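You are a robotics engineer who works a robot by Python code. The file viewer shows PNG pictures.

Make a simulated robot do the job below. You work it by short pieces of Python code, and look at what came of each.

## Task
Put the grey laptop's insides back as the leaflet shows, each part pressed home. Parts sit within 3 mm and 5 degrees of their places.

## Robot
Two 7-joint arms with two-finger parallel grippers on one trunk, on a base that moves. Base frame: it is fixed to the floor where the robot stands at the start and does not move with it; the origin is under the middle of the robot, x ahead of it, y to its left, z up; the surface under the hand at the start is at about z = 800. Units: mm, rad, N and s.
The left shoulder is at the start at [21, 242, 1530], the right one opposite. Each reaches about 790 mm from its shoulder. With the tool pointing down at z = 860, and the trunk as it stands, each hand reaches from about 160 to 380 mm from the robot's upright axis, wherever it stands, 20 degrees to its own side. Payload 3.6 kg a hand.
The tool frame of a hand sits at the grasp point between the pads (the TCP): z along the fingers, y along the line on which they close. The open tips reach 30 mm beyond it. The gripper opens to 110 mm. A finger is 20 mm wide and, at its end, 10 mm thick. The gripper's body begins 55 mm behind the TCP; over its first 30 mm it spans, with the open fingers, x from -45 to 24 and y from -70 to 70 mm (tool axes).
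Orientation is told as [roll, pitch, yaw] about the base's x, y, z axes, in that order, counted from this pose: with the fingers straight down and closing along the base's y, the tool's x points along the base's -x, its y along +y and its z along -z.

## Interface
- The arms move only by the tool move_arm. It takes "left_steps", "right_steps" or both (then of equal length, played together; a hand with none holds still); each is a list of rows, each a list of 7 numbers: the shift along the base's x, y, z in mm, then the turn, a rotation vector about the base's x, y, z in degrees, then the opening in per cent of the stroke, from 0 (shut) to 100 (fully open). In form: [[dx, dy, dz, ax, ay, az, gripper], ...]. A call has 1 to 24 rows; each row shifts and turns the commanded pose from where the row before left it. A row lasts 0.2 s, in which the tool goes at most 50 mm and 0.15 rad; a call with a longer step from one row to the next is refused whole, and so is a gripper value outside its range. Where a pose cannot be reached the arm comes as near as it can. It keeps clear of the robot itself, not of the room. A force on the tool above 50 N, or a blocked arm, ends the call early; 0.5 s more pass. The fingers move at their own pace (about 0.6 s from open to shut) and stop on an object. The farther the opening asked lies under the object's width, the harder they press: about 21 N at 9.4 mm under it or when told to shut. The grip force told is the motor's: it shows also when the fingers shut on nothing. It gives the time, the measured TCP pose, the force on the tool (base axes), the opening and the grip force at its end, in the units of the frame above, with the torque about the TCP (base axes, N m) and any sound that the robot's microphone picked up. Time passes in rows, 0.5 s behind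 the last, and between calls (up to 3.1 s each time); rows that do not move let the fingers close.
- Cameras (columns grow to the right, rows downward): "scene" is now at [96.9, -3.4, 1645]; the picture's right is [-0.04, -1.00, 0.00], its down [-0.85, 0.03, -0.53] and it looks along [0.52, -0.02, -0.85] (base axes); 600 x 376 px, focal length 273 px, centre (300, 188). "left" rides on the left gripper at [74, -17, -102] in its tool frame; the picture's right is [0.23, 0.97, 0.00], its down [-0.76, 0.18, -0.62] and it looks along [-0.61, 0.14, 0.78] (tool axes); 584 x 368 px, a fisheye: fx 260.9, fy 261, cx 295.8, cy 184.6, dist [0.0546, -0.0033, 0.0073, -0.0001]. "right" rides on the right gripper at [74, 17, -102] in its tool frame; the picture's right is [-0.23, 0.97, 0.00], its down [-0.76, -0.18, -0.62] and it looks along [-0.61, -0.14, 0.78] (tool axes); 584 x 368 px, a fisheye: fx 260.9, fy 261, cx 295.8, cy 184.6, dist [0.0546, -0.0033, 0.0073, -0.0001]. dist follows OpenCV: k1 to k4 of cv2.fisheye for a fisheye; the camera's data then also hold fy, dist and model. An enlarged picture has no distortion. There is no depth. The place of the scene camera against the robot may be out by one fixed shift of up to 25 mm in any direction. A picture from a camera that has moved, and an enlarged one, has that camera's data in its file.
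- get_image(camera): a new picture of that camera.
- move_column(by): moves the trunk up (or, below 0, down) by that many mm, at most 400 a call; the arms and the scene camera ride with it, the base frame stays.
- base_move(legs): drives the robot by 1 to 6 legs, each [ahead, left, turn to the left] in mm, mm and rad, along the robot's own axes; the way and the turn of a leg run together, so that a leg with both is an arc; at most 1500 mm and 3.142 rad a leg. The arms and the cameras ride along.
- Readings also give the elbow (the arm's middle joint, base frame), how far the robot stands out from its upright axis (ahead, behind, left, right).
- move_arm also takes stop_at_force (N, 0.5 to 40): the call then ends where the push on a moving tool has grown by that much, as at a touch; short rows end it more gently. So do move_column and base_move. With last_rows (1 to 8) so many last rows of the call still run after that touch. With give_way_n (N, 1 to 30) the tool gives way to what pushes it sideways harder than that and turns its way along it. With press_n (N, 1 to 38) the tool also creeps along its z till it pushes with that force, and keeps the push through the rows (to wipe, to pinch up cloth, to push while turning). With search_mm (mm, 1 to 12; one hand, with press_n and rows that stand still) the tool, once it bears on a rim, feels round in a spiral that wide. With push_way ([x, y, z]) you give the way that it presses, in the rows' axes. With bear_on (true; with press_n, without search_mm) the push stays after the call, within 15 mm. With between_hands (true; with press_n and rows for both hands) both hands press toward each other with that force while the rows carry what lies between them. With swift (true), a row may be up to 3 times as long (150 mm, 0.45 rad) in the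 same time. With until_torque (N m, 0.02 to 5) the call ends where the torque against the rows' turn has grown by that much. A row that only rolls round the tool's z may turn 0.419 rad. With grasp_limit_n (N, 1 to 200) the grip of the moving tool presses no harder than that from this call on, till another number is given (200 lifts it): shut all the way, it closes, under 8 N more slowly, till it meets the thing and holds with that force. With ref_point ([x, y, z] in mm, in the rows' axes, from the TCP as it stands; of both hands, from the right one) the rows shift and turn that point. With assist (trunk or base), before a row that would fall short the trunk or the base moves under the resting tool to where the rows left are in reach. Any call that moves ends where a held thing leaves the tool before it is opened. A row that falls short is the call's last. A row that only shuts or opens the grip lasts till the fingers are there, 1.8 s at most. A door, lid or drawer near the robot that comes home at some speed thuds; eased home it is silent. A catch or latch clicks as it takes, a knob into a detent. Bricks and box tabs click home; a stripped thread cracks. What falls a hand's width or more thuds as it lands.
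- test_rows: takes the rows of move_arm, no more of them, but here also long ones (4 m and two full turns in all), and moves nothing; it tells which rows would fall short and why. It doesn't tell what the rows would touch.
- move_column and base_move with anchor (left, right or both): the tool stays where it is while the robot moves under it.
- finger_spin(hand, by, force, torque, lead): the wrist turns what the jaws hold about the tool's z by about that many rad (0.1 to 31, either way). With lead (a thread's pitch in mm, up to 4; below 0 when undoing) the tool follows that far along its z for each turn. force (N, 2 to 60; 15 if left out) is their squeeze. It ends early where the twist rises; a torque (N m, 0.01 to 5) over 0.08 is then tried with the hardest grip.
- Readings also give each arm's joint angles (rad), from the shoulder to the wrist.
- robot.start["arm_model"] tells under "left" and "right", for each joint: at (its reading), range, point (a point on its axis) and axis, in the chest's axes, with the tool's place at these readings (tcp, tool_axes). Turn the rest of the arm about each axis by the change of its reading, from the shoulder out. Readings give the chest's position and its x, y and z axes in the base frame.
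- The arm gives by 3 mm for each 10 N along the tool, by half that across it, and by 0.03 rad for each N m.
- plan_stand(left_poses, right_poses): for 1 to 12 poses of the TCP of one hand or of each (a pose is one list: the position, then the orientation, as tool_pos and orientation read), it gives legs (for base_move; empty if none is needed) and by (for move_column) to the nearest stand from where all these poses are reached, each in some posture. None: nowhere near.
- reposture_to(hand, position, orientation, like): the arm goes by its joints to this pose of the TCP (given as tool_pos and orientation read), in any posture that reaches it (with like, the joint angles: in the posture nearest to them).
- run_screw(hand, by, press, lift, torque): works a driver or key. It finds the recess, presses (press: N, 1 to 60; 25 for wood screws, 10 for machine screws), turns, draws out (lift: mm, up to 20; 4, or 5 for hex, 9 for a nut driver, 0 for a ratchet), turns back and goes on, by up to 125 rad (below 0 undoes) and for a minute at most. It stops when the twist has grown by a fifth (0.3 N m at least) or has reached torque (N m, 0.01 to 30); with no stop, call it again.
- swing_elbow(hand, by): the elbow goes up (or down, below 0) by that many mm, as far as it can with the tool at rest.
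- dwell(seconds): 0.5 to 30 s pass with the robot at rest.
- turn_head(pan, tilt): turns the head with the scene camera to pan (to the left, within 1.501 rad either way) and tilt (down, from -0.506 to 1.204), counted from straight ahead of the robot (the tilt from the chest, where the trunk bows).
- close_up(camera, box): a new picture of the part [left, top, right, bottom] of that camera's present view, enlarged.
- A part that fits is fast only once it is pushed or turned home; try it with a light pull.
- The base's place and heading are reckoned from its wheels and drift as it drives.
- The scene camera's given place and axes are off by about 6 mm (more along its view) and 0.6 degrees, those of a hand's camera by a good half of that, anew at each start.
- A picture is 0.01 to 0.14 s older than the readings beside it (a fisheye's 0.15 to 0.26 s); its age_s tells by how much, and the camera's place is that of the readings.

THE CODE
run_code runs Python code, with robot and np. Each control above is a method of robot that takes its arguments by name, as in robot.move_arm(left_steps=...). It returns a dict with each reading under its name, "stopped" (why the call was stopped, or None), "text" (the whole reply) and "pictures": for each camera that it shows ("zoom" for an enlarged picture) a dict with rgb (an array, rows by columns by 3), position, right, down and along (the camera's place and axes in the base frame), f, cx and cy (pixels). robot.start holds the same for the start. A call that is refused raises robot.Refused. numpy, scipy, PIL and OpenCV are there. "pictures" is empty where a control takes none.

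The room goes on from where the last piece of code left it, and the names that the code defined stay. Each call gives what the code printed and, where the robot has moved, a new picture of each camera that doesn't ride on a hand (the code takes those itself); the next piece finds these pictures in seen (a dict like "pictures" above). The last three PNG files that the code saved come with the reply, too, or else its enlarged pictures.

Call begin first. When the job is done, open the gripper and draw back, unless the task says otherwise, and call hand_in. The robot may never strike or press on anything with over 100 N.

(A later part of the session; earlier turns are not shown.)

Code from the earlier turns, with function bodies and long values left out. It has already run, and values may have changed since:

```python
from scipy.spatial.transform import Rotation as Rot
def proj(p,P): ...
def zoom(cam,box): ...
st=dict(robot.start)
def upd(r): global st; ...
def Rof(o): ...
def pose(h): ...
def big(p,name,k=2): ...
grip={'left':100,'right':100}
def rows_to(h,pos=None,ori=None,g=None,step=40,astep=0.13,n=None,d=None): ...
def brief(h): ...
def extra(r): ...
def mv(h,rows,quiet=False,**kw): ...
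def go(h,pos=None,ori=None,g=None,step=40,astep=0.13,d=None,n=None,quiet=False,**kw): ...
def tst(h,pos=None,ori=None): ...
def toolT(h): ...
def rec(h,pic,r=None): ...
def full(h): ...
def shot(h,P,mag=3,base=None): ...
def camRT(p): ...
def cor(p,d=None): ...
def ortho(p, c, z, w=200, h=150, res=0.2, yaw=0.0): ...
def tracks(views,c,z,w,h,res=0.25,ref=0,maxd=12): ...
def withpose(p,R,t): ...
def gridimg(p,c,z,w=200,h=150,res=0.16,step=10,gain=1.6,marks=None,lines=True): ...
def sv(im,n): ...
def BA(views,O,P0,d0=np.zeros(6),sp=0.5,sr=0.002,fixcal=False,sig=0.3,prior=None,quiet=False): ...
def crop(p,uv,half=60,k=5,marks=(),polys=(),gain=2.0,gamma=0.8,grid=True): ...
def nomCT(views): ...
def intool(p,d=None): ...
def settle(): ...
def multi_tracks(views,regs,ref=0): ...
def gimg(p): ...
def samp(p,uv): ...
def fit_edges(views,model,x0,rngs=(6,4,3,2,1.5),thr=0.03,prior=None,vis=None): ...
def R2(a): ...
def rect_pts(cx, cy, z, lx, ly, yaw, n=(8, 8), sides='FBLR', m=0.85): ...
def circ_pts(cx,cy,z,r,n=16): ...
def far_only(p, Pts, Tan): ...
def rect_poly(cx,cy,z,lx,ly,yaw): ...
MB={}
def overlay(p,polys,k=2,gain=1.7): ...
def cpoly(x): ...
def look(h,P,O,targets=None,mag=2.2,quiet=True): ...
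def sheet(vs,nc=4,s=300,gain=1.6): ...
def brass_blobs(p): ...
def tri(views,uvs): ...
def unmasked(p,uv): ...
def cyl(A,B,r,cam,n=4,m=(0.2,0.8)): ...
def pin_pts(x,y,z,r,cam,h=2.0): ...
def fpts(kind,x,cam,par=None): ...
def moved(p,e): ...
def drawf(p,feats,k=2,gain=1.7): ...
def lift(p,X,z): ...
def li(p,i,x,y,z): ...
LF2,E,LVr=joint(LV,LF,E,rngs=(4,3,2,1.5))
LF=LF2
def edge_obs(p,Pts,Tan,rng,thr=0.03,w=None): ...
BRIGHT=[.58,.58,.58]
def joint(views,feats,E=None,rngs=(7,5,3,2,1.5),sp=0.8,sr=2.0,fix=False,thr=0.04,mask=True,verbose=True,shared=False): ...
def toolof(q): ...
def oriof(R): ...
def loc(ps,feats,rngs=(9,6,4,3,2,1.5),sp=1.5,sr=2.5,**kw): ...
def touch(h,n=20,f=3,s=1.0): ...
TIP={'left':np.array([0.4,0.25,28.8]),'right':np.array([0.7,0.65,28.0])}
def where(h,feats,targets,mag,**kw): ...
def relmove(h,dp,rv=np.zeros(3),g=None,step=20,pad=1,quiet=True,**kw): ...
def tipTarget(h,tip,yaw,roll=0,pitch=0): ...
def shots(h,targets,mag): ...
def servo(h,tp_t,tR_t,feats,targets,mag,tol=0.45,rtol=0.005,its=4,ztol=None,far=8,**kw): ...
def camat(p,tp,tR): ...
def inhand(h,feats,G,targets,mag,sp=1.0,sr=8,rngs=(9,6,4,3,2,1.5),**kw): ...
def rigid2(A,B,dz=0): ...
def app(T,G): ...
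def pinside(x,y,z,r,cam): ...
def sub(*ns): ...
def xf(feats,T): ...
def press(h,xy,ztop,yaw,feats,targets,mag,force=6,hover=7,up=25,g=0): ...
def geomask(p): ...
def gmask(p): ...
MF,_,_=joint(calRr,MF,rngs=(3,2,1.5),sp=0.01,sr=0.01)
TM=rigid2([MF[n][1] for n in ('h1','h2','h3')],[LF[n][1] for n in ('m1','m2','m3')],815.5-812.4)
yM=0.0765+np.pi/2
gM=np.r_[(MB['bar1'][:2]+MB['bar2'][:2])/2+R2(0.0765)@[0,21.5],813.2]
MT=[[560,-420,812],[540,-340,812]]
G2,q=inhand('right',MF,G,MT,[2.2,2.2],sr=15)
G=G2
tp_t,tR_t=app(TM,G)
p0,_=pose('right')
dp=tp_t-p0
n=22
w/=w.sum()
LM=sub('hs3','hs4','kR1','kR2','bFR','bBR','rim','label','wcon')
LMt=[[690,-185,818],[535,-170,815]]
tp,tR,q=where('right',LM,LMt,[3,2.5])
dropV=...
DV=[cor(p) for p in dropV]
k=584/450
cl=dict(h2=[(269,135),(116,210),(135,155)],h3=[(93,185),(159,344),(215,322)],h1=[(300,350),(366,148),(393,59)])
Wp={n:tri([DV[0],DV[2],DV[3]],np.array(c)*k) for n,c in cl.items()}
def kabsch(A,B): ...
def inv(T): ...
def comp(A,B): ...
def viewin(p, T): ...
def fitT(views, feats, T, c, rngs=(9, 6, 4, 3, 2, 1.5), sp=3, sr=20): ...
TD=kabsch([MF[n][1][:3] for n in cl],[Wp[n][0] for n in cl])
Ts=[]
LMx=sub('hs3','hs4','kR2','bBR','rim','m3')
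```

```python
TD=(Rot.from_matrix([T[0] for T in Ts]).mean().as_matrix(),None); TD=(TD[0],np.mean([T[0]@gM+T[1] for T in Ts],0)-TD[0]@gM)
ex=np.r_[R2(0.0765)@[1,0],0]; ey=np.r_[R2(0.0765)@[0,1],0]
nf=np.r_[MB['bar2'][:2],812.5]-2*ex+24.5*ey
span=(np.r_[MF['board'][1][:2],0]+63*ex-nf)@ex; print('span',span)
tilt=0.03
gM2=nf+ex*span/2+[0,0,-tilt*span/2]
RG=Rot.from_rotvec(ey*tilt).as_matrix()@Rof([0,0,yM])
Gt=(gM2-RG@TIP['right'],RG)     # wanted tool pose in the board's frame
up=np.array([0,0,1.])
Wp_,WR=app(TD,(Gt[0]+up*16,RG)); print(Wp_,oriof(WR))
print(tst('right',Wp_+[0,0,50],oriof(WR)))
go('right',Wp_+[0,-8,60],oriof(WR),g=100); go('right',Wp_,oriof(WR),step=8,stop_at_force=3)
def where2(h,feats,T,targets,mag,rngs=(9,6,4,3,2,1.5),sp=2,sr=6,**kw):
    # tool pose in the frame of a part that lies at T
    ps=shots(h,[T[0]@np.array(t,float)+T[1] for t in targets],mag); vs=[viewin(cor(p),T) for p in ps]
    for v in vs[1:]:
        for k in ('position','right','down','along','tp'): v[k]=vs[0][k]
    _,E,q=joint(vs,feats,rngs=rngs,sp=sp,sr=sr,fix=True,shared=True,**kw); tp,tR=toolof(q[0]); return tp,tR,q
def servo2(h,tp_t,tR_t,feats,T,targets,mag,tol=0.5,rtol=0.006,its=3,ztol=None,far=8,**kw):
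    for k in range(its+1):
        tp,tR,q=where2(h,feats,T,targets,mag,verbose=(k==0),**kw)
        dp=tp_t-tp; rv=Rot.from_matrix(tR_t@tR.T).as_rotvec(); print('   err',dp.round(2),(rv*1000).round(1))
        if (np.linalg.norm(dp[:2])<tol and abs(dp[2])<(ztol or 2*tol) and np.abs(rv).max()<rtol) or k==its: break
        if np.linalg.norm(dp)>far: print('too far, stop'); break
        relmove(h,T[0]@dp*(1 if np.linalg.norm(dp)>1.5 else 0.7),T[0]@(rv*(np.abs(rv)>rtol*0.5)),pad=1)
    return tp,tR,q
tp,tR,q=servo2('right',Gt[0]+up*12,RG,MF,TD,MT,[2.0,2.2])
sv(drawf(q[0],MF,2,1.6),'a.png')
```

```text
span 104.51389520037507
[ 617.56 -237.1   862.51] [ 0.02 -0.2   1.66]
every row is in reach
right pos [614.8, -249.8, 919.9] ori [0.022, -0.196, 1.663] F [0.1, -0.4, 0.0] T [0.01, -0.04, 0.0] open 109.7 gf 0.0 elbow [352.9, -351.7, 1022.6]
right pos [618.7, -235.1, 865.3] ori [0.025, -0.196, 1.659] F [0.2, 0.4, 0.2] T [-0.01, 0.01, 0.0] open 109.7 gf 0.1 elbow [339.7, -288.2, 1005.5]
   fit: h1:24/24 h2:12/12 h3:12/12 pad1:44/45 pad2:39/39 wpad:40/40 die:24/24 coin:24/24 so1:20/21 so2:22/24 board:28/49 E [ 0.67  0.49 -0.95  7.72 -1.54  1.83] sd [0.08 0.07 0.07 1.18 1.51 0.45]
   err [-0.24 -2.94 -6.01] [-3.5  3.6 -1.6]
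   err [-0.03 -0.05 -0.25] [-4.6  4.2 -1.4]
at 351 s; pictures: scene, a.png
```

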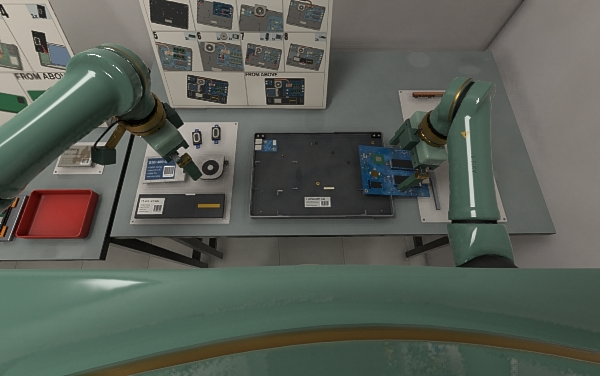

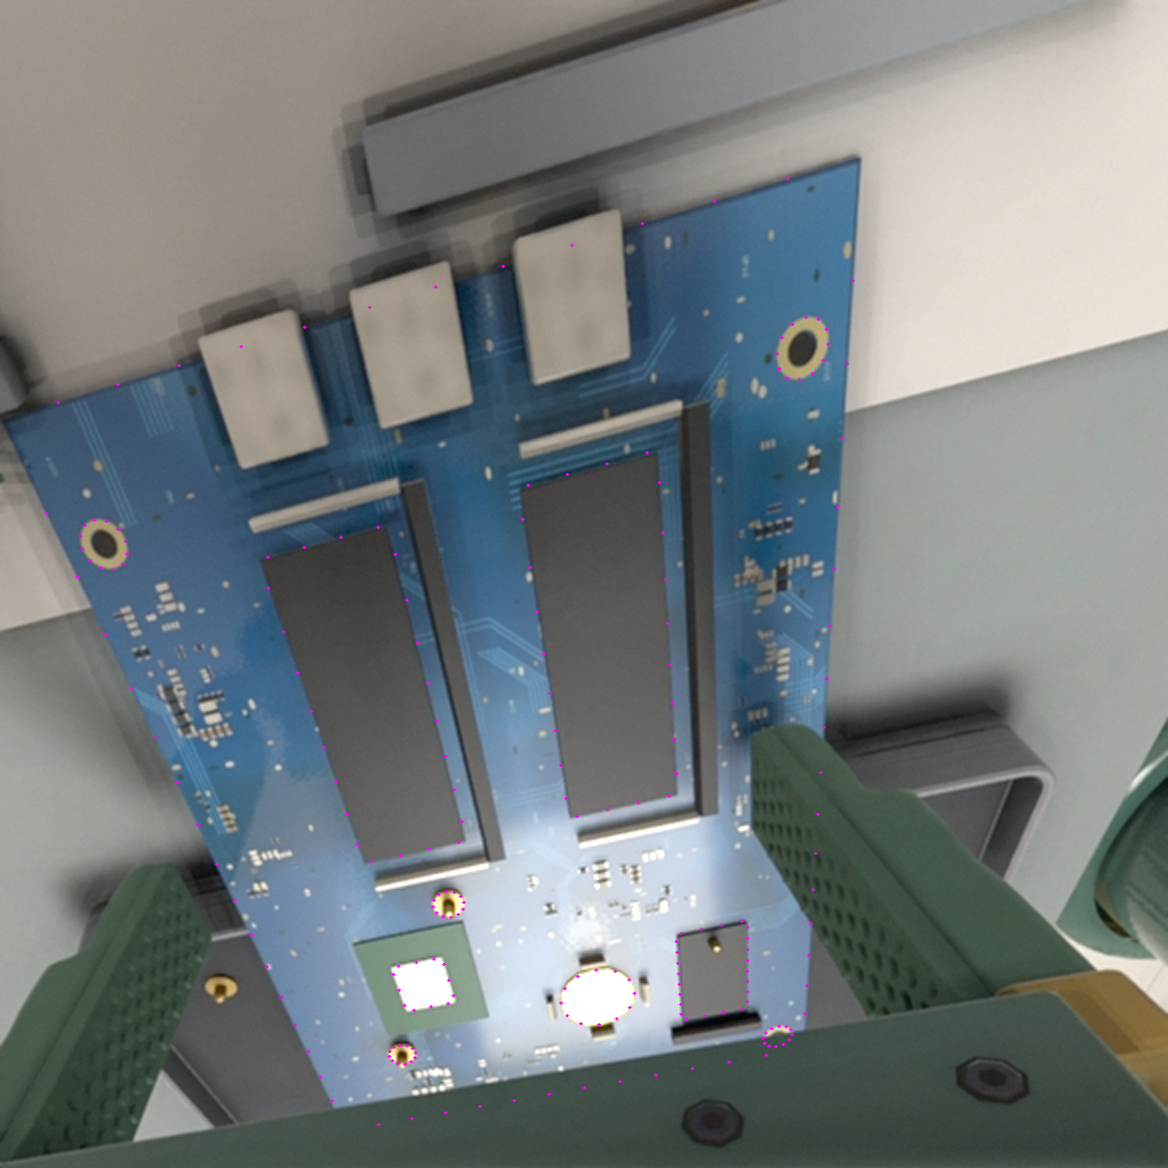

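```python
nrm=TD[0]@up
relmove('right',TD[0]@(Gt[0]+up*4.5-tp),step=1.5,stop_at_force=2)
tp,tR,q=servo2('right',Gt[0]+up*4.5,RG,MF,TD,MT,[2.0,2.2],tol=0.7,rtol=0.007,its=2)
r=mv('right',[list(-nrm*0.4)+[0,0,0,100]]*15,stop_at_force=2)
tp,tR,q=where2('right',MF,TD,MT,[2.0,2.2]); print(tp-Gt[0],Rot.from_matrix(tR@RG.T).as_rotvec()*1000)
for s in (-1,1): print('tip',tp+tR@(TIP['right']+[0,s*55,0]))
sv(drawf(q[0],{},2,1.6),'a.png')
```

```text
fit: h2:12/12 h3:12/12 pad1:38/48 pad2:39/40 wpad:40/40 die:24/24 coin:20/24 so1:20/20 so2:23/23 board:24/35 E [ 0.58 -0.71 -1.45  9.55 -5.29  0.78] sd [0.07 0.06 0.06 1.18 1.69 0.48]
   err [0.51 0.61 0.3 ] [-4.3  4.4 -1.7]
   err [0.49 0.69 0.28] [-4.4  4.7 -1.6]
   err [-0.09  0.48  0.64] [ 5.8 -2.9  0.4]
  >> stopped in row 14 (right hand): the force on the tool changed by as much as was asked; the commanded pose now lies on the row's line, as far along as the tool got
right pos [619.7, -234.5, 846.4] ori [0.033, -0.185, 1.657] F [-1.0, 0.9, 0.9] T [0.0, 0.09, 0.01] open 109.9 gf 0.7 elbow [337.4, -274.1, 1005.1]
   fit: h2:12/12 h3:12/12 pad1:36/46 pad2:39/39 wpad:38/38 die:24/24 coin:24/24 so1:15/15 so2:23/23 board:22/28 E [ 0.37 -0.11 -0.25  8.57 -3.    2.53] sd [0.06 0.06 0.07 1.21 1.74 0.49]
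[ 0.54  0.17 -0.65] [-5.72  4.32 -0.03]
tip [ 635.83 -379.26  808.39]
tip [ 526.22 -387.64  812.21]
at 359 s; pictures: scene, a.png
```

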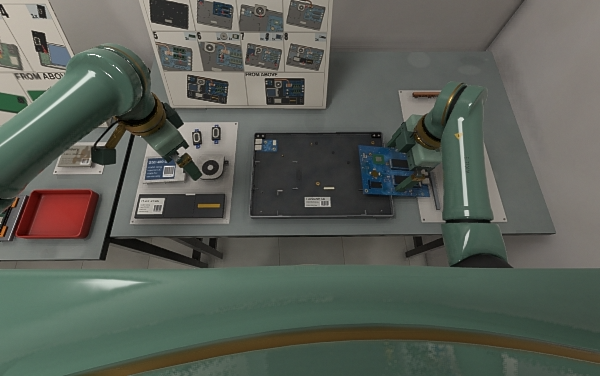

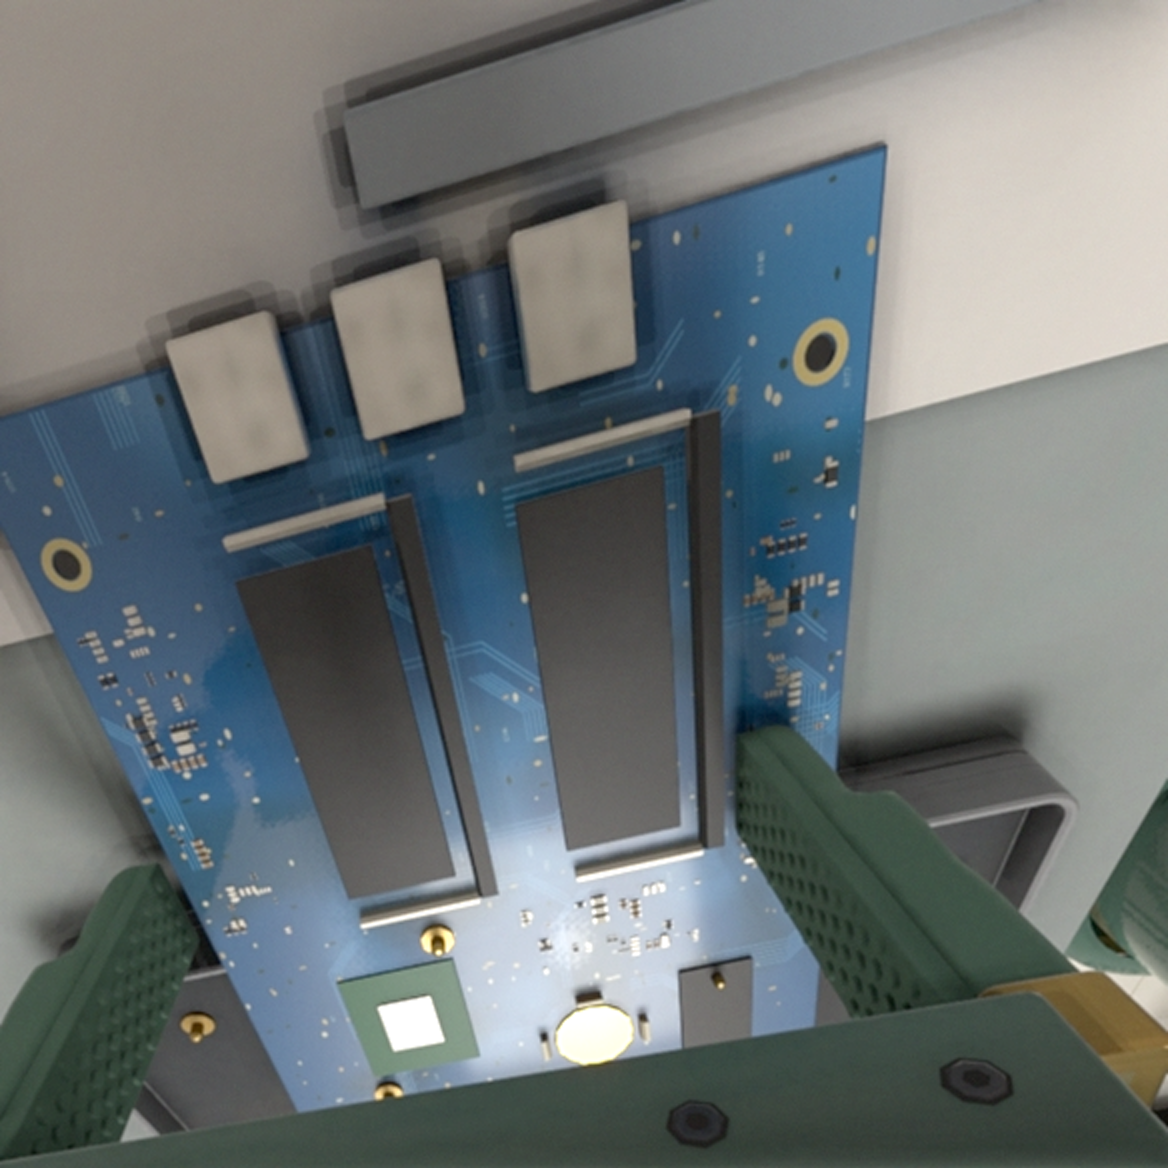

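```python
r=mv('right',[[0,0,0,0,0,0,0]]*8,grasp_limit_n=13)
tp,tR,q=where2('right',MF,TD,MT,[2.0,2.2]); G=(tp,tR)
def tips(h,G,o): return np.array([G[0]+G[1]@(TIP[h]+[x,s*o/2,0]) for s in (-1,1) for x in (-10,10)])[:,2].round(2)
print(tips('right',G,104.5))
r=mv('right',[[0,0,0.5,0,0,0,0]]*6+[[0,0,0,0,0,0,0]]*2)
for k in range(4):
    G2,q=inhand('right',MF,G,MT,[2.0,2.2],sr=15,verbose=False); G=G2; print(st['time_s'],tips('right',G,104.5),st['right_opening'],st['right_grasp_force'])
    r=upd(robot.dwell(seconds=4)); print(r.get('right_mean force'),extra(r))
sv(drawf(q[0],MF,2,1.6),'a.png')
```

```text
right pos [619.4, -234.6, 846.4] ori [0.034, -0.187, 1.656] F [-0.4, -0.7, 1.2] T [0.06, 0.0, -0.02] open 104.0 gf 11.5 elbow [337.4, -274.1, 1005.1]
   fit: h2:12/12 h3:12/12 pad1:35/46 pad2:38/40 wpad:40/40 die:24/24 coin:21/24 so1:16/19 so2:23/23 board:20/24 E [-0.42  0.29 -0.28  9.54 -3.19  7.72] sd [0.07 0.06 0.07 1.21 1.74 0.5 ]
[808.36 808.44 812.17 812.25]
right pos [619.0, -234.9, 849.5] ori [0.034, -0.187, 1.656] F [-0.3, -0.4, -1.3] T [0.02, -0.02, -0.02] open 104.0 gf 11.8 elbow [339.8, -278.9, 1006.7]
364.7 [808.33 808.41 812.14 812.22] 104.0 11.7
[-0.03, 0.04, -1.29] 
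369.3 [808.33 808.41 812.14 812.22] 104.0 12.2
[-0.07, -0.08, -1.39] 
373.9 [808.34 808.41 812.13 812.21] 104.0 12.5
[-0.11, 0.1, -1.34] 
378.5 [808.34 808.42 812.14 812.21] 104.0 12.0
[0.0, -0.06, -1.28]
at 383 s; pictures: scene, a.png
```

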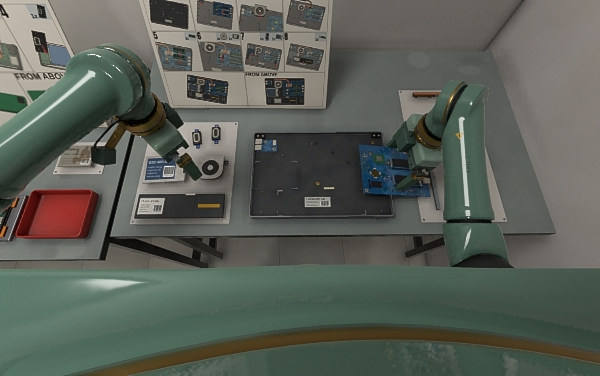

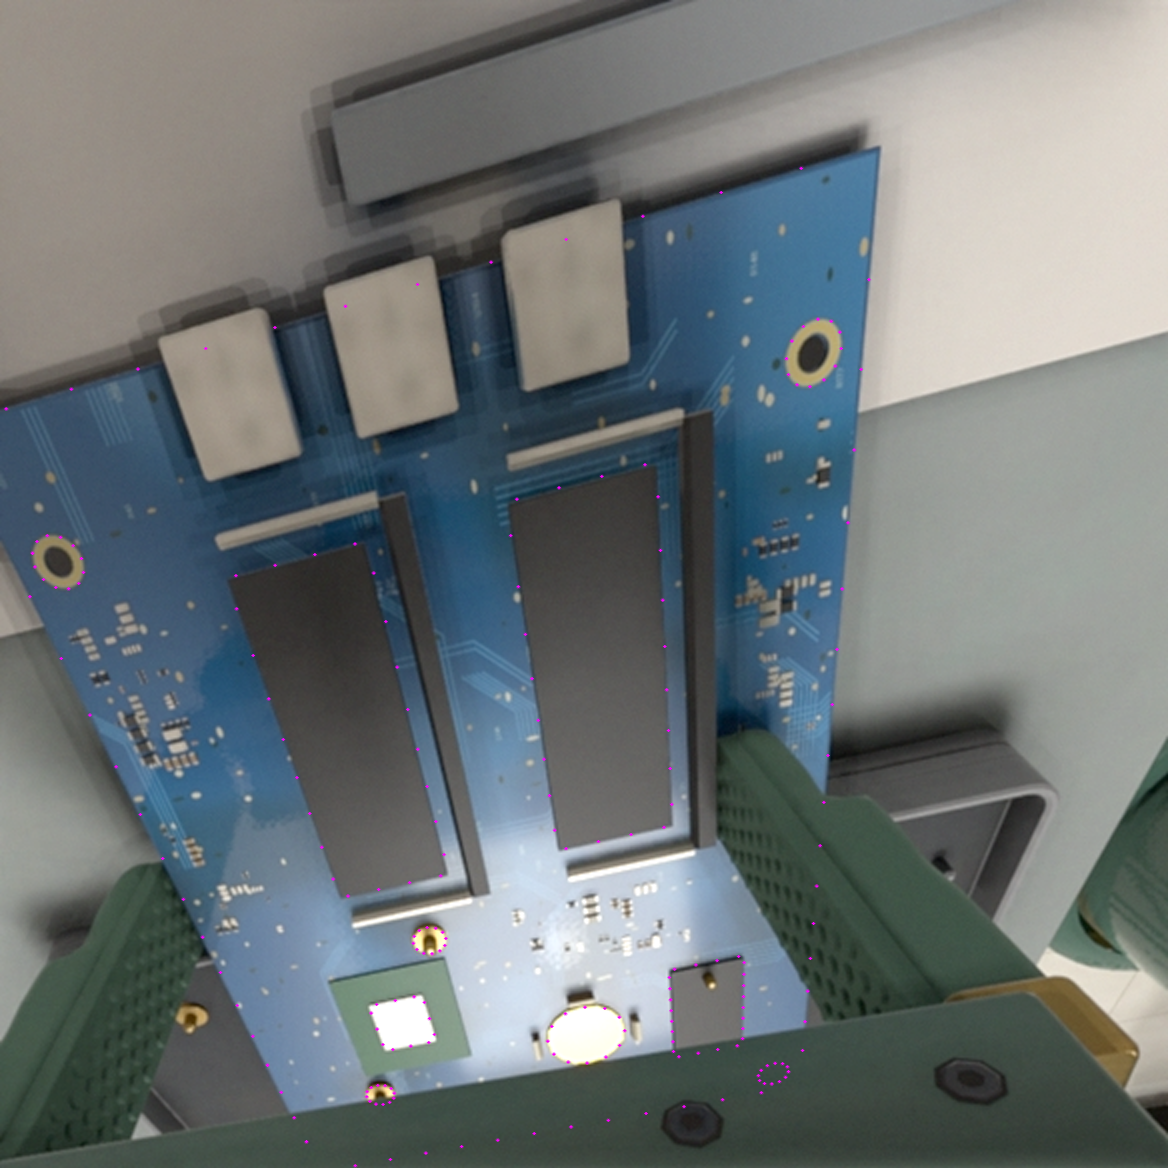

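```python
tp_t,tR_t=app(TM,G); print(tp_t,oriof(tR_t))
p0,o0=pose('right')
go('right',[p0[0],p0[1]+6,tp_t[2]+15],oriof(tR_t),n=16)
def chk():
    global G
    G2,q=inhand('right',MF,G,MT,[2.0,2.2],sr=15,verbose=False); G=G2; t=tips('right',G,104.5); print(st['time_s'],t,st['right_opening'],st['right_grasp_force']); return t.max()<812.7
ok=chk()
def smooth(h,dp,n,g=None,**kw):
    w=np.sin(np.linspace(0,np.pi,n+2)[1:-1]); w/=w.sum(); g=grip[h] if g is None else g
    return mv(h,[list(np.array(dp)*a)+[0,0,0,g] for a in w],**kw)
if ok:
    p0,_=pose('right'); dp=tp_t-p0; dp[2]=0
    for k in range(3):
        r=smooth('right',dp/3,12)
        if r['stopped'] or not chk(): break
tp,tR,q=where('right',LM,LMt,[3,2.5]); print(tp_t-tp)
sv(drawf(q[0],LM,2,1.6),'a.png');sv(drawf(q[1],LM,2,1.6),'b.png')
```

```text
[ 636.96 -119.73  841.33] [0.04 0.   1.65]
right pos [617.5, -228.3, 857.4] ori [0.039, -0.004, 1.654] F [-0.7, 0.1, -1.4] T [0.03, -0.05, -0.04] open 104.0 gf 11.8 elbow [342.3, -275.3, 1005.9]
386.5 [808.31 808.37 812.28 812.34] 104.0 11.9
right pos [624.9, -190.8, 856.4] ori [0.039, -0.004, 1.654] F [0.3, 0.1, -1.6] T [0.02, -0.04, 0.04] open 104.0 gf 12.0 elbow [353.2, -252.0, 1011.5]
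389.9 [808.33 808.4  812.25 812.32] 104.0 12.5
right pos [631.9, -155.3, 857.1] ori [0.039, -0.004, 1.654] F [0.2, 0.6, -1.0] T [-0.01, -0.02, 0.02] open 104.0 gf 12.1 elbow [360.6, -229.8, 1016.8]
393.4 [808.4  808.45 812.16 812.21] 104.0 11.9
right pos [638.3, -119.9, 856.9] ori [0.037, 0.0, 1.655] F [-0.3, 0.3, -1.7] T [0.01, -0.05, 0.01] open 104.0 gf 12.0 elbow [375.4, -217.9, 1022.7]
396.8 [808.47 808.52 812.16 812.21] 104.0 12.2
   fit: hs3:11/12 hs4:10/12 rim:12/14 kR2:3/3 bFR:10/14 bBR:14/14 E [ 0.39  1.02  1.84 -0.2  -0.22  2.15] sd [0.2  0.1  0.17 2.09 1.9  0.57]
[ -0.61  -0.33 -17.37]
at 397 s; pictures: scene, a.png, b.png
```

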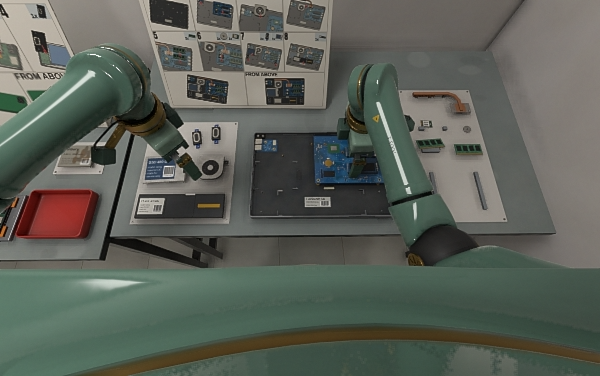

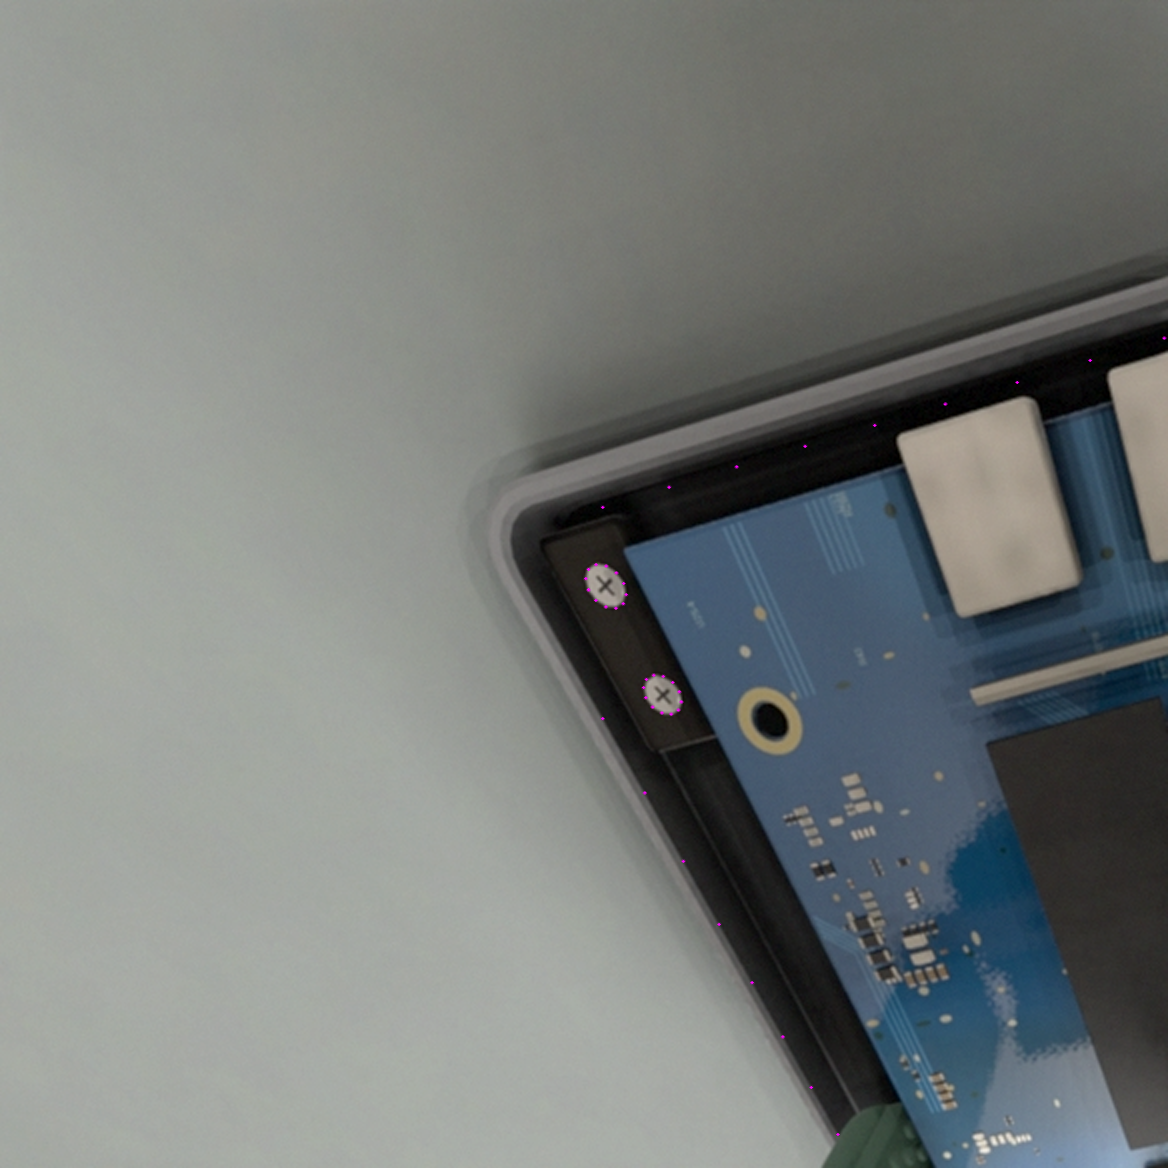

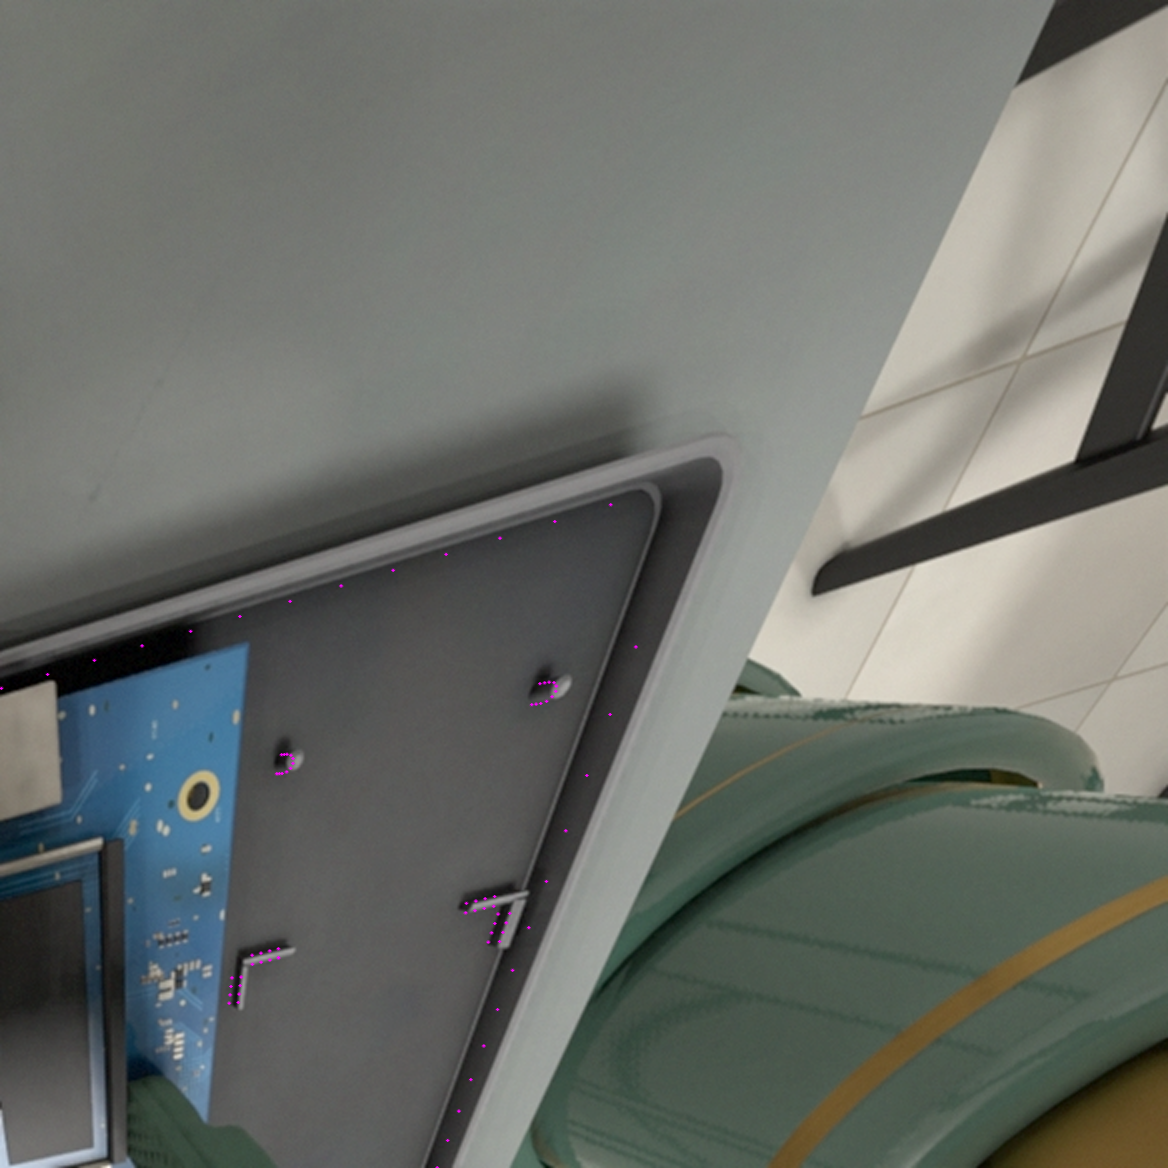

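```python
for p in LVr: p.pop('gm2',None)
add={}
for n in ('kL1','kL2','kR1','kR2'): add[n]=['c',np.r_[LF[n][1][:2],817.6,1.5],[1,1,1,.1],None,BRIGHT]
for n in ('sFL','sFR','sBL','sBR','bFL','bBL','bFR','bBR'):
    x=LF[n][1]; sg=LF[n][3]
    add[n+'x']=['r',np.r_[x[:2]+R2(.076)@[sg[0]*6.5,0],816.3,7,2,.076],[1,1,1,.001,.2,.001],dict(n=(5,1),sides='LR',m=1),BRIGHT]
    add[n+'y']=['r',np.r_[x[:2]+R2(.076)@[0,sg[1]*6.5],816.3,2,7,.076],[1,1,1,.2,.001,.001],dict(n=(1,5),sides='FB',m=1),BRIGHT]
A_,_,_=joint(LVr,add,rngs=(2.5,2,1.5),sp=0.01,sr=0.01)
LG={k:v for k,v in LF.items() if k in('m1','m2','m3','u1','u2','label','wcon','hs1','hs2','hs3','hs4')}; LG.update(A_)
def sub(*ns): return {k:v for k,v in LG.items() if k in ns or k[:-1] in ns}
LM=sub('hs3','hs4','kR1','kR2','bFR','bBR')
tp,tR,q=where('right',LM,LMt,[3,2.5]); print(tp_t-tp)
sv(np.hstack([crop(q[0],proj(q[0],[700,-188,819])[0],80,4,marks=proj(q[0],[LG['hs3'][1][:3],LG['hs4'][1][:3]])),drawf(q[1],LM,2,1.6)[450:1090,100:740]]),'a.png')
```

```text
kL1 [530.737, 85.351, 817.656, 1.457] 9 inl 0.95 med 0.13
kL2 [482.872, 81.682, 818.024, 1.495] 6 inl 1.00 med 0.10
kR1 [551.778, -190.173, 817.823, 1.503] 10 inl 1.00 med 0.13
kR2 [503.886, -193.828, 817.788, 1.506] 7 inl 0.99 med 0.11
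sFLx [603.408, 111.258, 815.876, 7.0, 2.047, 0.076] 8 inl 0.94 med 0.22
sFLy [610.252, 105.233, 816.407, 2.007, 7.0, 0.076] 8 inl 0.94 med 0.18
sFRx [611.173, 8.882, 816.079, 7.0, 1.877, 0.076] 18 inl 0.99 med 0.23
sFRy [617.169, 15.845, 816.14, 2.103, 7.0, 0.076] 19 inl 0.99 med 0.25
sBLx [543.977, 106.713, 815.971, 7.0, 2.014, 0.076] 10 inl 0.88 med 0.39
sBLy [537.998, 99.746, 815.931, 1.693, 7.0, 0.076] 10 inl 0.93 med 0.24
sBRx [551.755, 4.353, 816.054, 7.0, 1.862, 0.076] 17 inl 0.96 med 0.26
sBRy [544.777, 10.339, 816.071, 1.649, 7.0, 0.076] 17 inl 0.99 med 0.20
bFLx [531.357, 48.432, 816.693, 7.0, 1.792, 0.076] 15 inl 0.70 med 0.30
bFLy [538.293, 42.517, 816.177, 1.814, 7.0, 0.076] 15 inl 0.97 med 0.23
bBLx [483.803, 44.875, 816.408, 7.0, 1.842, 0.076] 10 inl 0.72 med 0.52
bBLy [477.892, 38.005, 816.277, 1.859, 7.0, 0.076] 9 inl 0.94 med 0.20
bFRx [546.722, -153.707, 816.08, 7.0, 1.917, 0.076] 13 inl 0.94 med 0.32
bFRy [552.732, -146.727, 816.26, 1.966, 7.0, 0.076] 15 inl 0.90 med 0.16
bBRx [499.315, -157.318, 816.297, 7.0, 2.014, 0.076] 10 inl 0.90 med 0.33
bBRy [492.345, -151.328, 816.266, 1.859, 7.0, 0.076] 9 inl 1.00 med 0.13
   fit: hs3:12/12 hs4:12/12 kR1:12/12 kR2:12/12 bFRx:10/10 bFRy:10/10 bBRx:10/10 bBRy:0/9 E [ 1.34  1.18  0.21  0.32 -1.15  0.29] sd [0.15 0.1  0.18 2.23 1.66 0.47]
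[ -1.57  -0.49 -15.64]
at 398 s; pictures: scene, a.png
```

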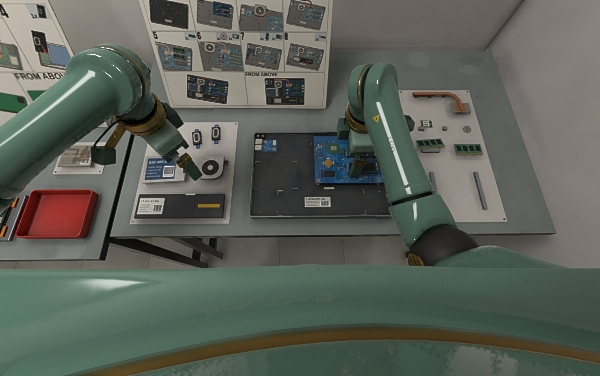

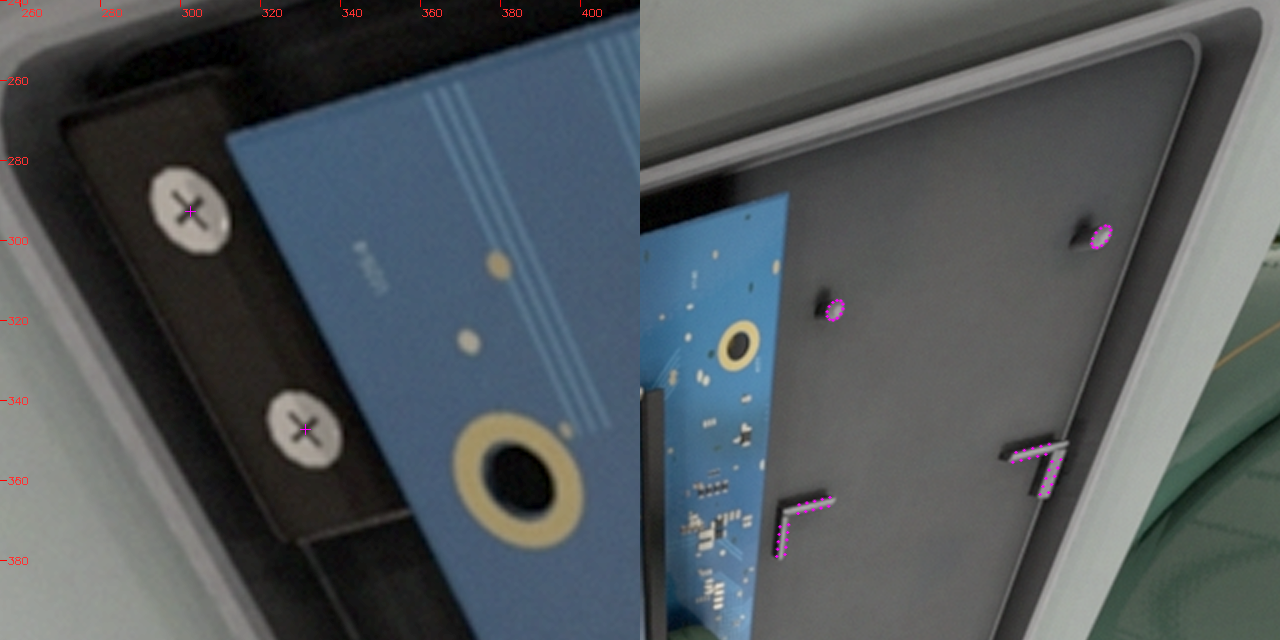

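```python
LM.pop('bBRy',None)
def holeerr(tp,tR,G,feats,pairs):
    T=comp((tR,tp),inv((G[1],G[0]))); return np.array([T[0]@feats[a][1][:3]+T[1]-np.array(b) for a,b in pairs]).round(2)
prM=[(a,np.r_[LF[b][1][:2],815.5]) for a,b in (('h1','m1'),('h2','m2'),('h3','m3'))]
tp_t,tR_t=app(TM,G)
relmove('right',np.r_[(tp_t-tp)[:2],0]); 
tp,tR,q=where('right',LM,LMt,[3,2.5]); print(holeerr(tp,tR,G,MF,prM))
relmove('right',tp_t+[0,0,7.5]-tp,step=1,stop_at_force=2,quiet=False)
chk(); tp_t,tR_t=app(TM,G)
tp,tR,q=servo('right',tp_t+[0,0,7],tR_t,LM,LMt,[3,2.5],tol=0.45,rtol=0.005,its=4); print(holeerr(tp,tR,G,MF,prM))
sv(drawf(q[0],LM,1,1.6),'a.png')
```

```text
fit: hs3:12/12 hs4:12/12 kR1:12/12 kR2:12/12 bFRx:10/10 bFRy:10/10 bBRx:10/10 E [ 0.33  0.36 -1.11  0.62 -0.41 -0.39] sd [0.15 0.1  0.18 2.27 1.67 0.48]
[[ 0.08  0.78 15.6 ]
 [ 0.32  0.84 14.93]
 [ 0.5   0.99 14.91]]
right pos [637.5, -119.9, 849.6] ori [0.037, 0.0, 1.655] F [0.1, -0.7, -1.7] T [0.02, 0.02, 0.01] open 104.0 gf 12.1 elbow [372.9, -216.5, 1020.0]
401.8 [808.44 808.51 812.2  812.26] 104.0 12.4
   fit: hs3:12/12 hs4:10/12 kR1:12/12 kR2:12/12 bFRx:10/10 bFRy:10/10 bBRx:10/10 E [ 0.83  0.76  0.02  0.28 -1.23  0.36] sd [0.14 0.09 0.18 2.25 1.64 0.46]
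   err [-0.07 -0.47 -1.27] [-5.6 -0.8 -2.1]
   err [ 1.38  0.52 -1.79] [ 5.  -0.8 -5.5]
   err [-1.43  0.09  2.15] [4.8 0.2 6.5]
   err [0.64 0.13 0.3 ] [-7.6  0.2 -1.9]
   err [-0.25 -0.18  0.06] [ 3.3  0.3 -2.1]
[[ 0.07 -0.06  6.8 ]
 [ 0.32  0.01  7.24]
 [ 0.49  0.16  7.26]]
at 408 s; pictures: scene, a.png
```

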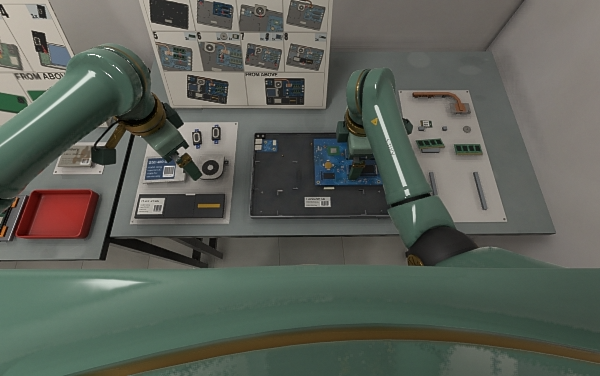

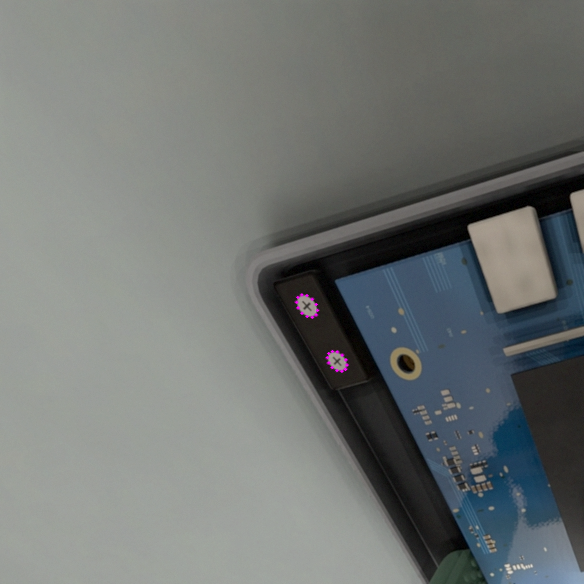

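```python
r=mv('right',[[0,0,-0.5,0,0,0,0]]*17,stop_at_force=2.5)
tp,tR,q=where('right',LM,LMt,[3,2.5]); chk(); print(holeerr(tp,tR,G,MF,prM)); print(brief('right'))
ps=shots('right',[LF[n][1][:3] for n in ('m1','m2','m3')],6); sv(sheet(ps,3,450,1.8),'a.png')
```

```text
>> stopped in row 14 (right hand): the force on the tool changed by as much as was asked; the commanded pose now lies on the row's line, as far along as the tool got
right pos [636.5, -119.0, 843.9] ori [0.037, 0.007, 1.655] F [0.0, -0.9, -1.7] T [0.03, 0.01, -0.07] open 104.0 gf 11.7 elbow [370.6, -213.5, 1022.8]
   fit: hs3:12/12 hs4:10/12 kR1:11/12 kR2:12/12 bFRx:10/10 bFRy:10/10 bBRx:10/10 E [ 1.35 -0.49 -0.09  0.27 -0.43  0.64] sd [0.13 0.08 0.18 2.25 1.58 0.46]
412.0 [808.41 808.49 812.2  812.27] 104.0 12.4
[[-0.11  0.24  1.59]
 [ 0.09  0.3   1.93]
 [ 0.27  0.41  2.07]]
right pos [636.5, -119.0, 844.0] ori [0.037, 0.007, 1.655] F [0.2, -1.1, -1.3] T [-0.01, -0.02, -0.04] open 104.0 gf 12.4 elbow [369.6, -213.5, 1021.1]
at 413 s; pictures: scene, a.png
```

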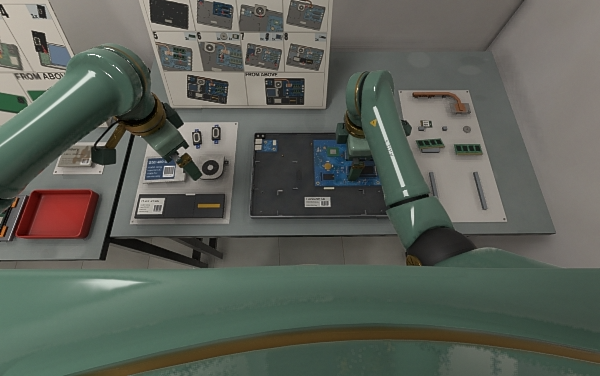

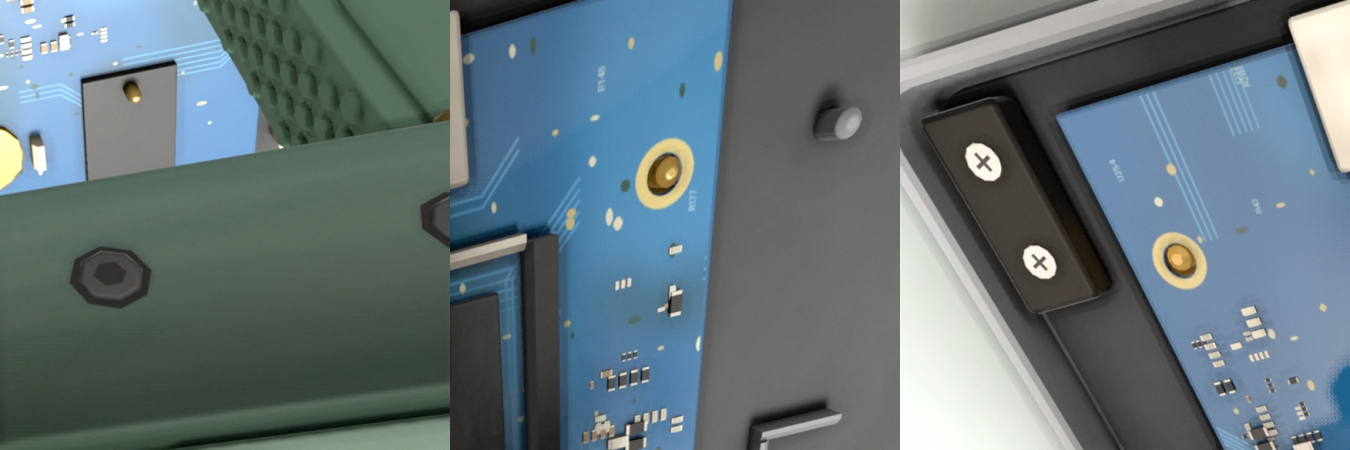

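```python
r=mv('right',[[0,0,0,0,0,0,99]]*5)
relmove('right',[0,0,25],step=3,quiet=False)
ML=xf(MF,TM)
pp_=TM[0]@np.array([547.8,-396,813])+TM[1]; print(pp_)
go('right',[pp_[0],pp_[1],868],[0,0,yM],g=0)
tp,tR,q=where('right',LM,LMt,[3,2.5]); tp2,tR2,q2=where('right',ML,[[615,-160,815],[600,-80,815]],[2.2,2.2]); print(tp2-tp,(oriof(tR2)-oriof(tR))*1000)
q=press('right',pp_[:2],816.3,yM,LM,LMt,[3,2.5],force=8)
```

```text
right pos [636.9, -118.8, 843.9] ori [0.037, 0.007, 1.655] F [0.4, -0.7, 0.5] T [0.01, -0.08, -0.07] open 109.4 gf 0.0 elbow [368.3, -212.4, 1020.3]
right pos [636.9, -119.3, 869.2] ori [0.037, 0.007, 1.655] F [0.2, -0.1, 0.2] T [-0.01, 0.04, 0.02] open 109.4 gf 0.0 elbow [375.7, -220.7, 1021.9]
[ 602.69 -133.61  816.1 ]
right pos [603.7, -134.1, 869.8] ori [-0.004, -0.003, 1.646] F [-0.3, -0.2, 0.3] T [-0.01, -0.02, 0.03] open 73.8 gf 0.1 elbow [335.0, -237.2, 1007.4]
   fit: hs3:12/12 hs4:12/12 kR1:12/12 kR2:12/12 bFRx:5/10 bFRy:5/7 bBRx:7/10 E [ 0.22 -0.49 -0.92 -0.37  0.75 -1.42] sd [0.15 0.12 0.15 2.32 1.58 0.54]
   fit: h1:15/18 h2:5/12 h3:5/10 pad1:48/48 pad2:7/28 wpad:5/7 die:7/7 so2:9/9 board:59/64 E [ 0.12 -0.32 -0.79  1.3   4.1  -2.71] sd [0.1  0.09 0.11 1.54 1.62 0.65]
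[-0.03  0.02 -0.33] [ 4.33 -1.41 -0.99]
   fit: hs3:12/12 hs4:11/12 kR1:12/12 kR2:12/12 bFRx:8/10 bFRy:4/6 bBRx:7/10 E [ 1.5   0.37 -0.45 -0.19 -0.63  0.25] sd [0.12 0.09 0.15 2.3  1.42 0.51]
   err [0.74 1.05 0.7 ] [-2.1  0.5  0.9]
   err [0.77 1.15 0.74] [-1.9  0.7  0.9]
   err [-0.55 -0.59 -0.15] [-0.7  0.4  1. ]
  >> heard: snap | stopped in row 16 (right hand): the force on the tool changed by as much as was asked; the commanded pose now lies on the row's line, as far along as the tool got
right pos [604.0, -132.3, 845.0] ori [-0.001, 0.001, 1.645] F [0.9, 0.3, 0.9] T [-0.02, -0.05, -0.01] open 0.3 gf 0.1 elbow [332.4, -229.2, 1010.0]
tip [ 602.92 -131.99  816.89]
right pos [603.2, -131.6, 845.8] ori [0.001, 0.001, 1.645] F [-2.0, 0.7, 6.4] T [-0.02, 0.09, 0.04] open 0.4 gf 0.0 elbow [330.8, -229.9, 1008.3]
tip after [ 602.92 -131.98  816.84]
at 434 s; pictures: scene, 926_zoom.png, 930_zoom.png, 931_zoom.png
```

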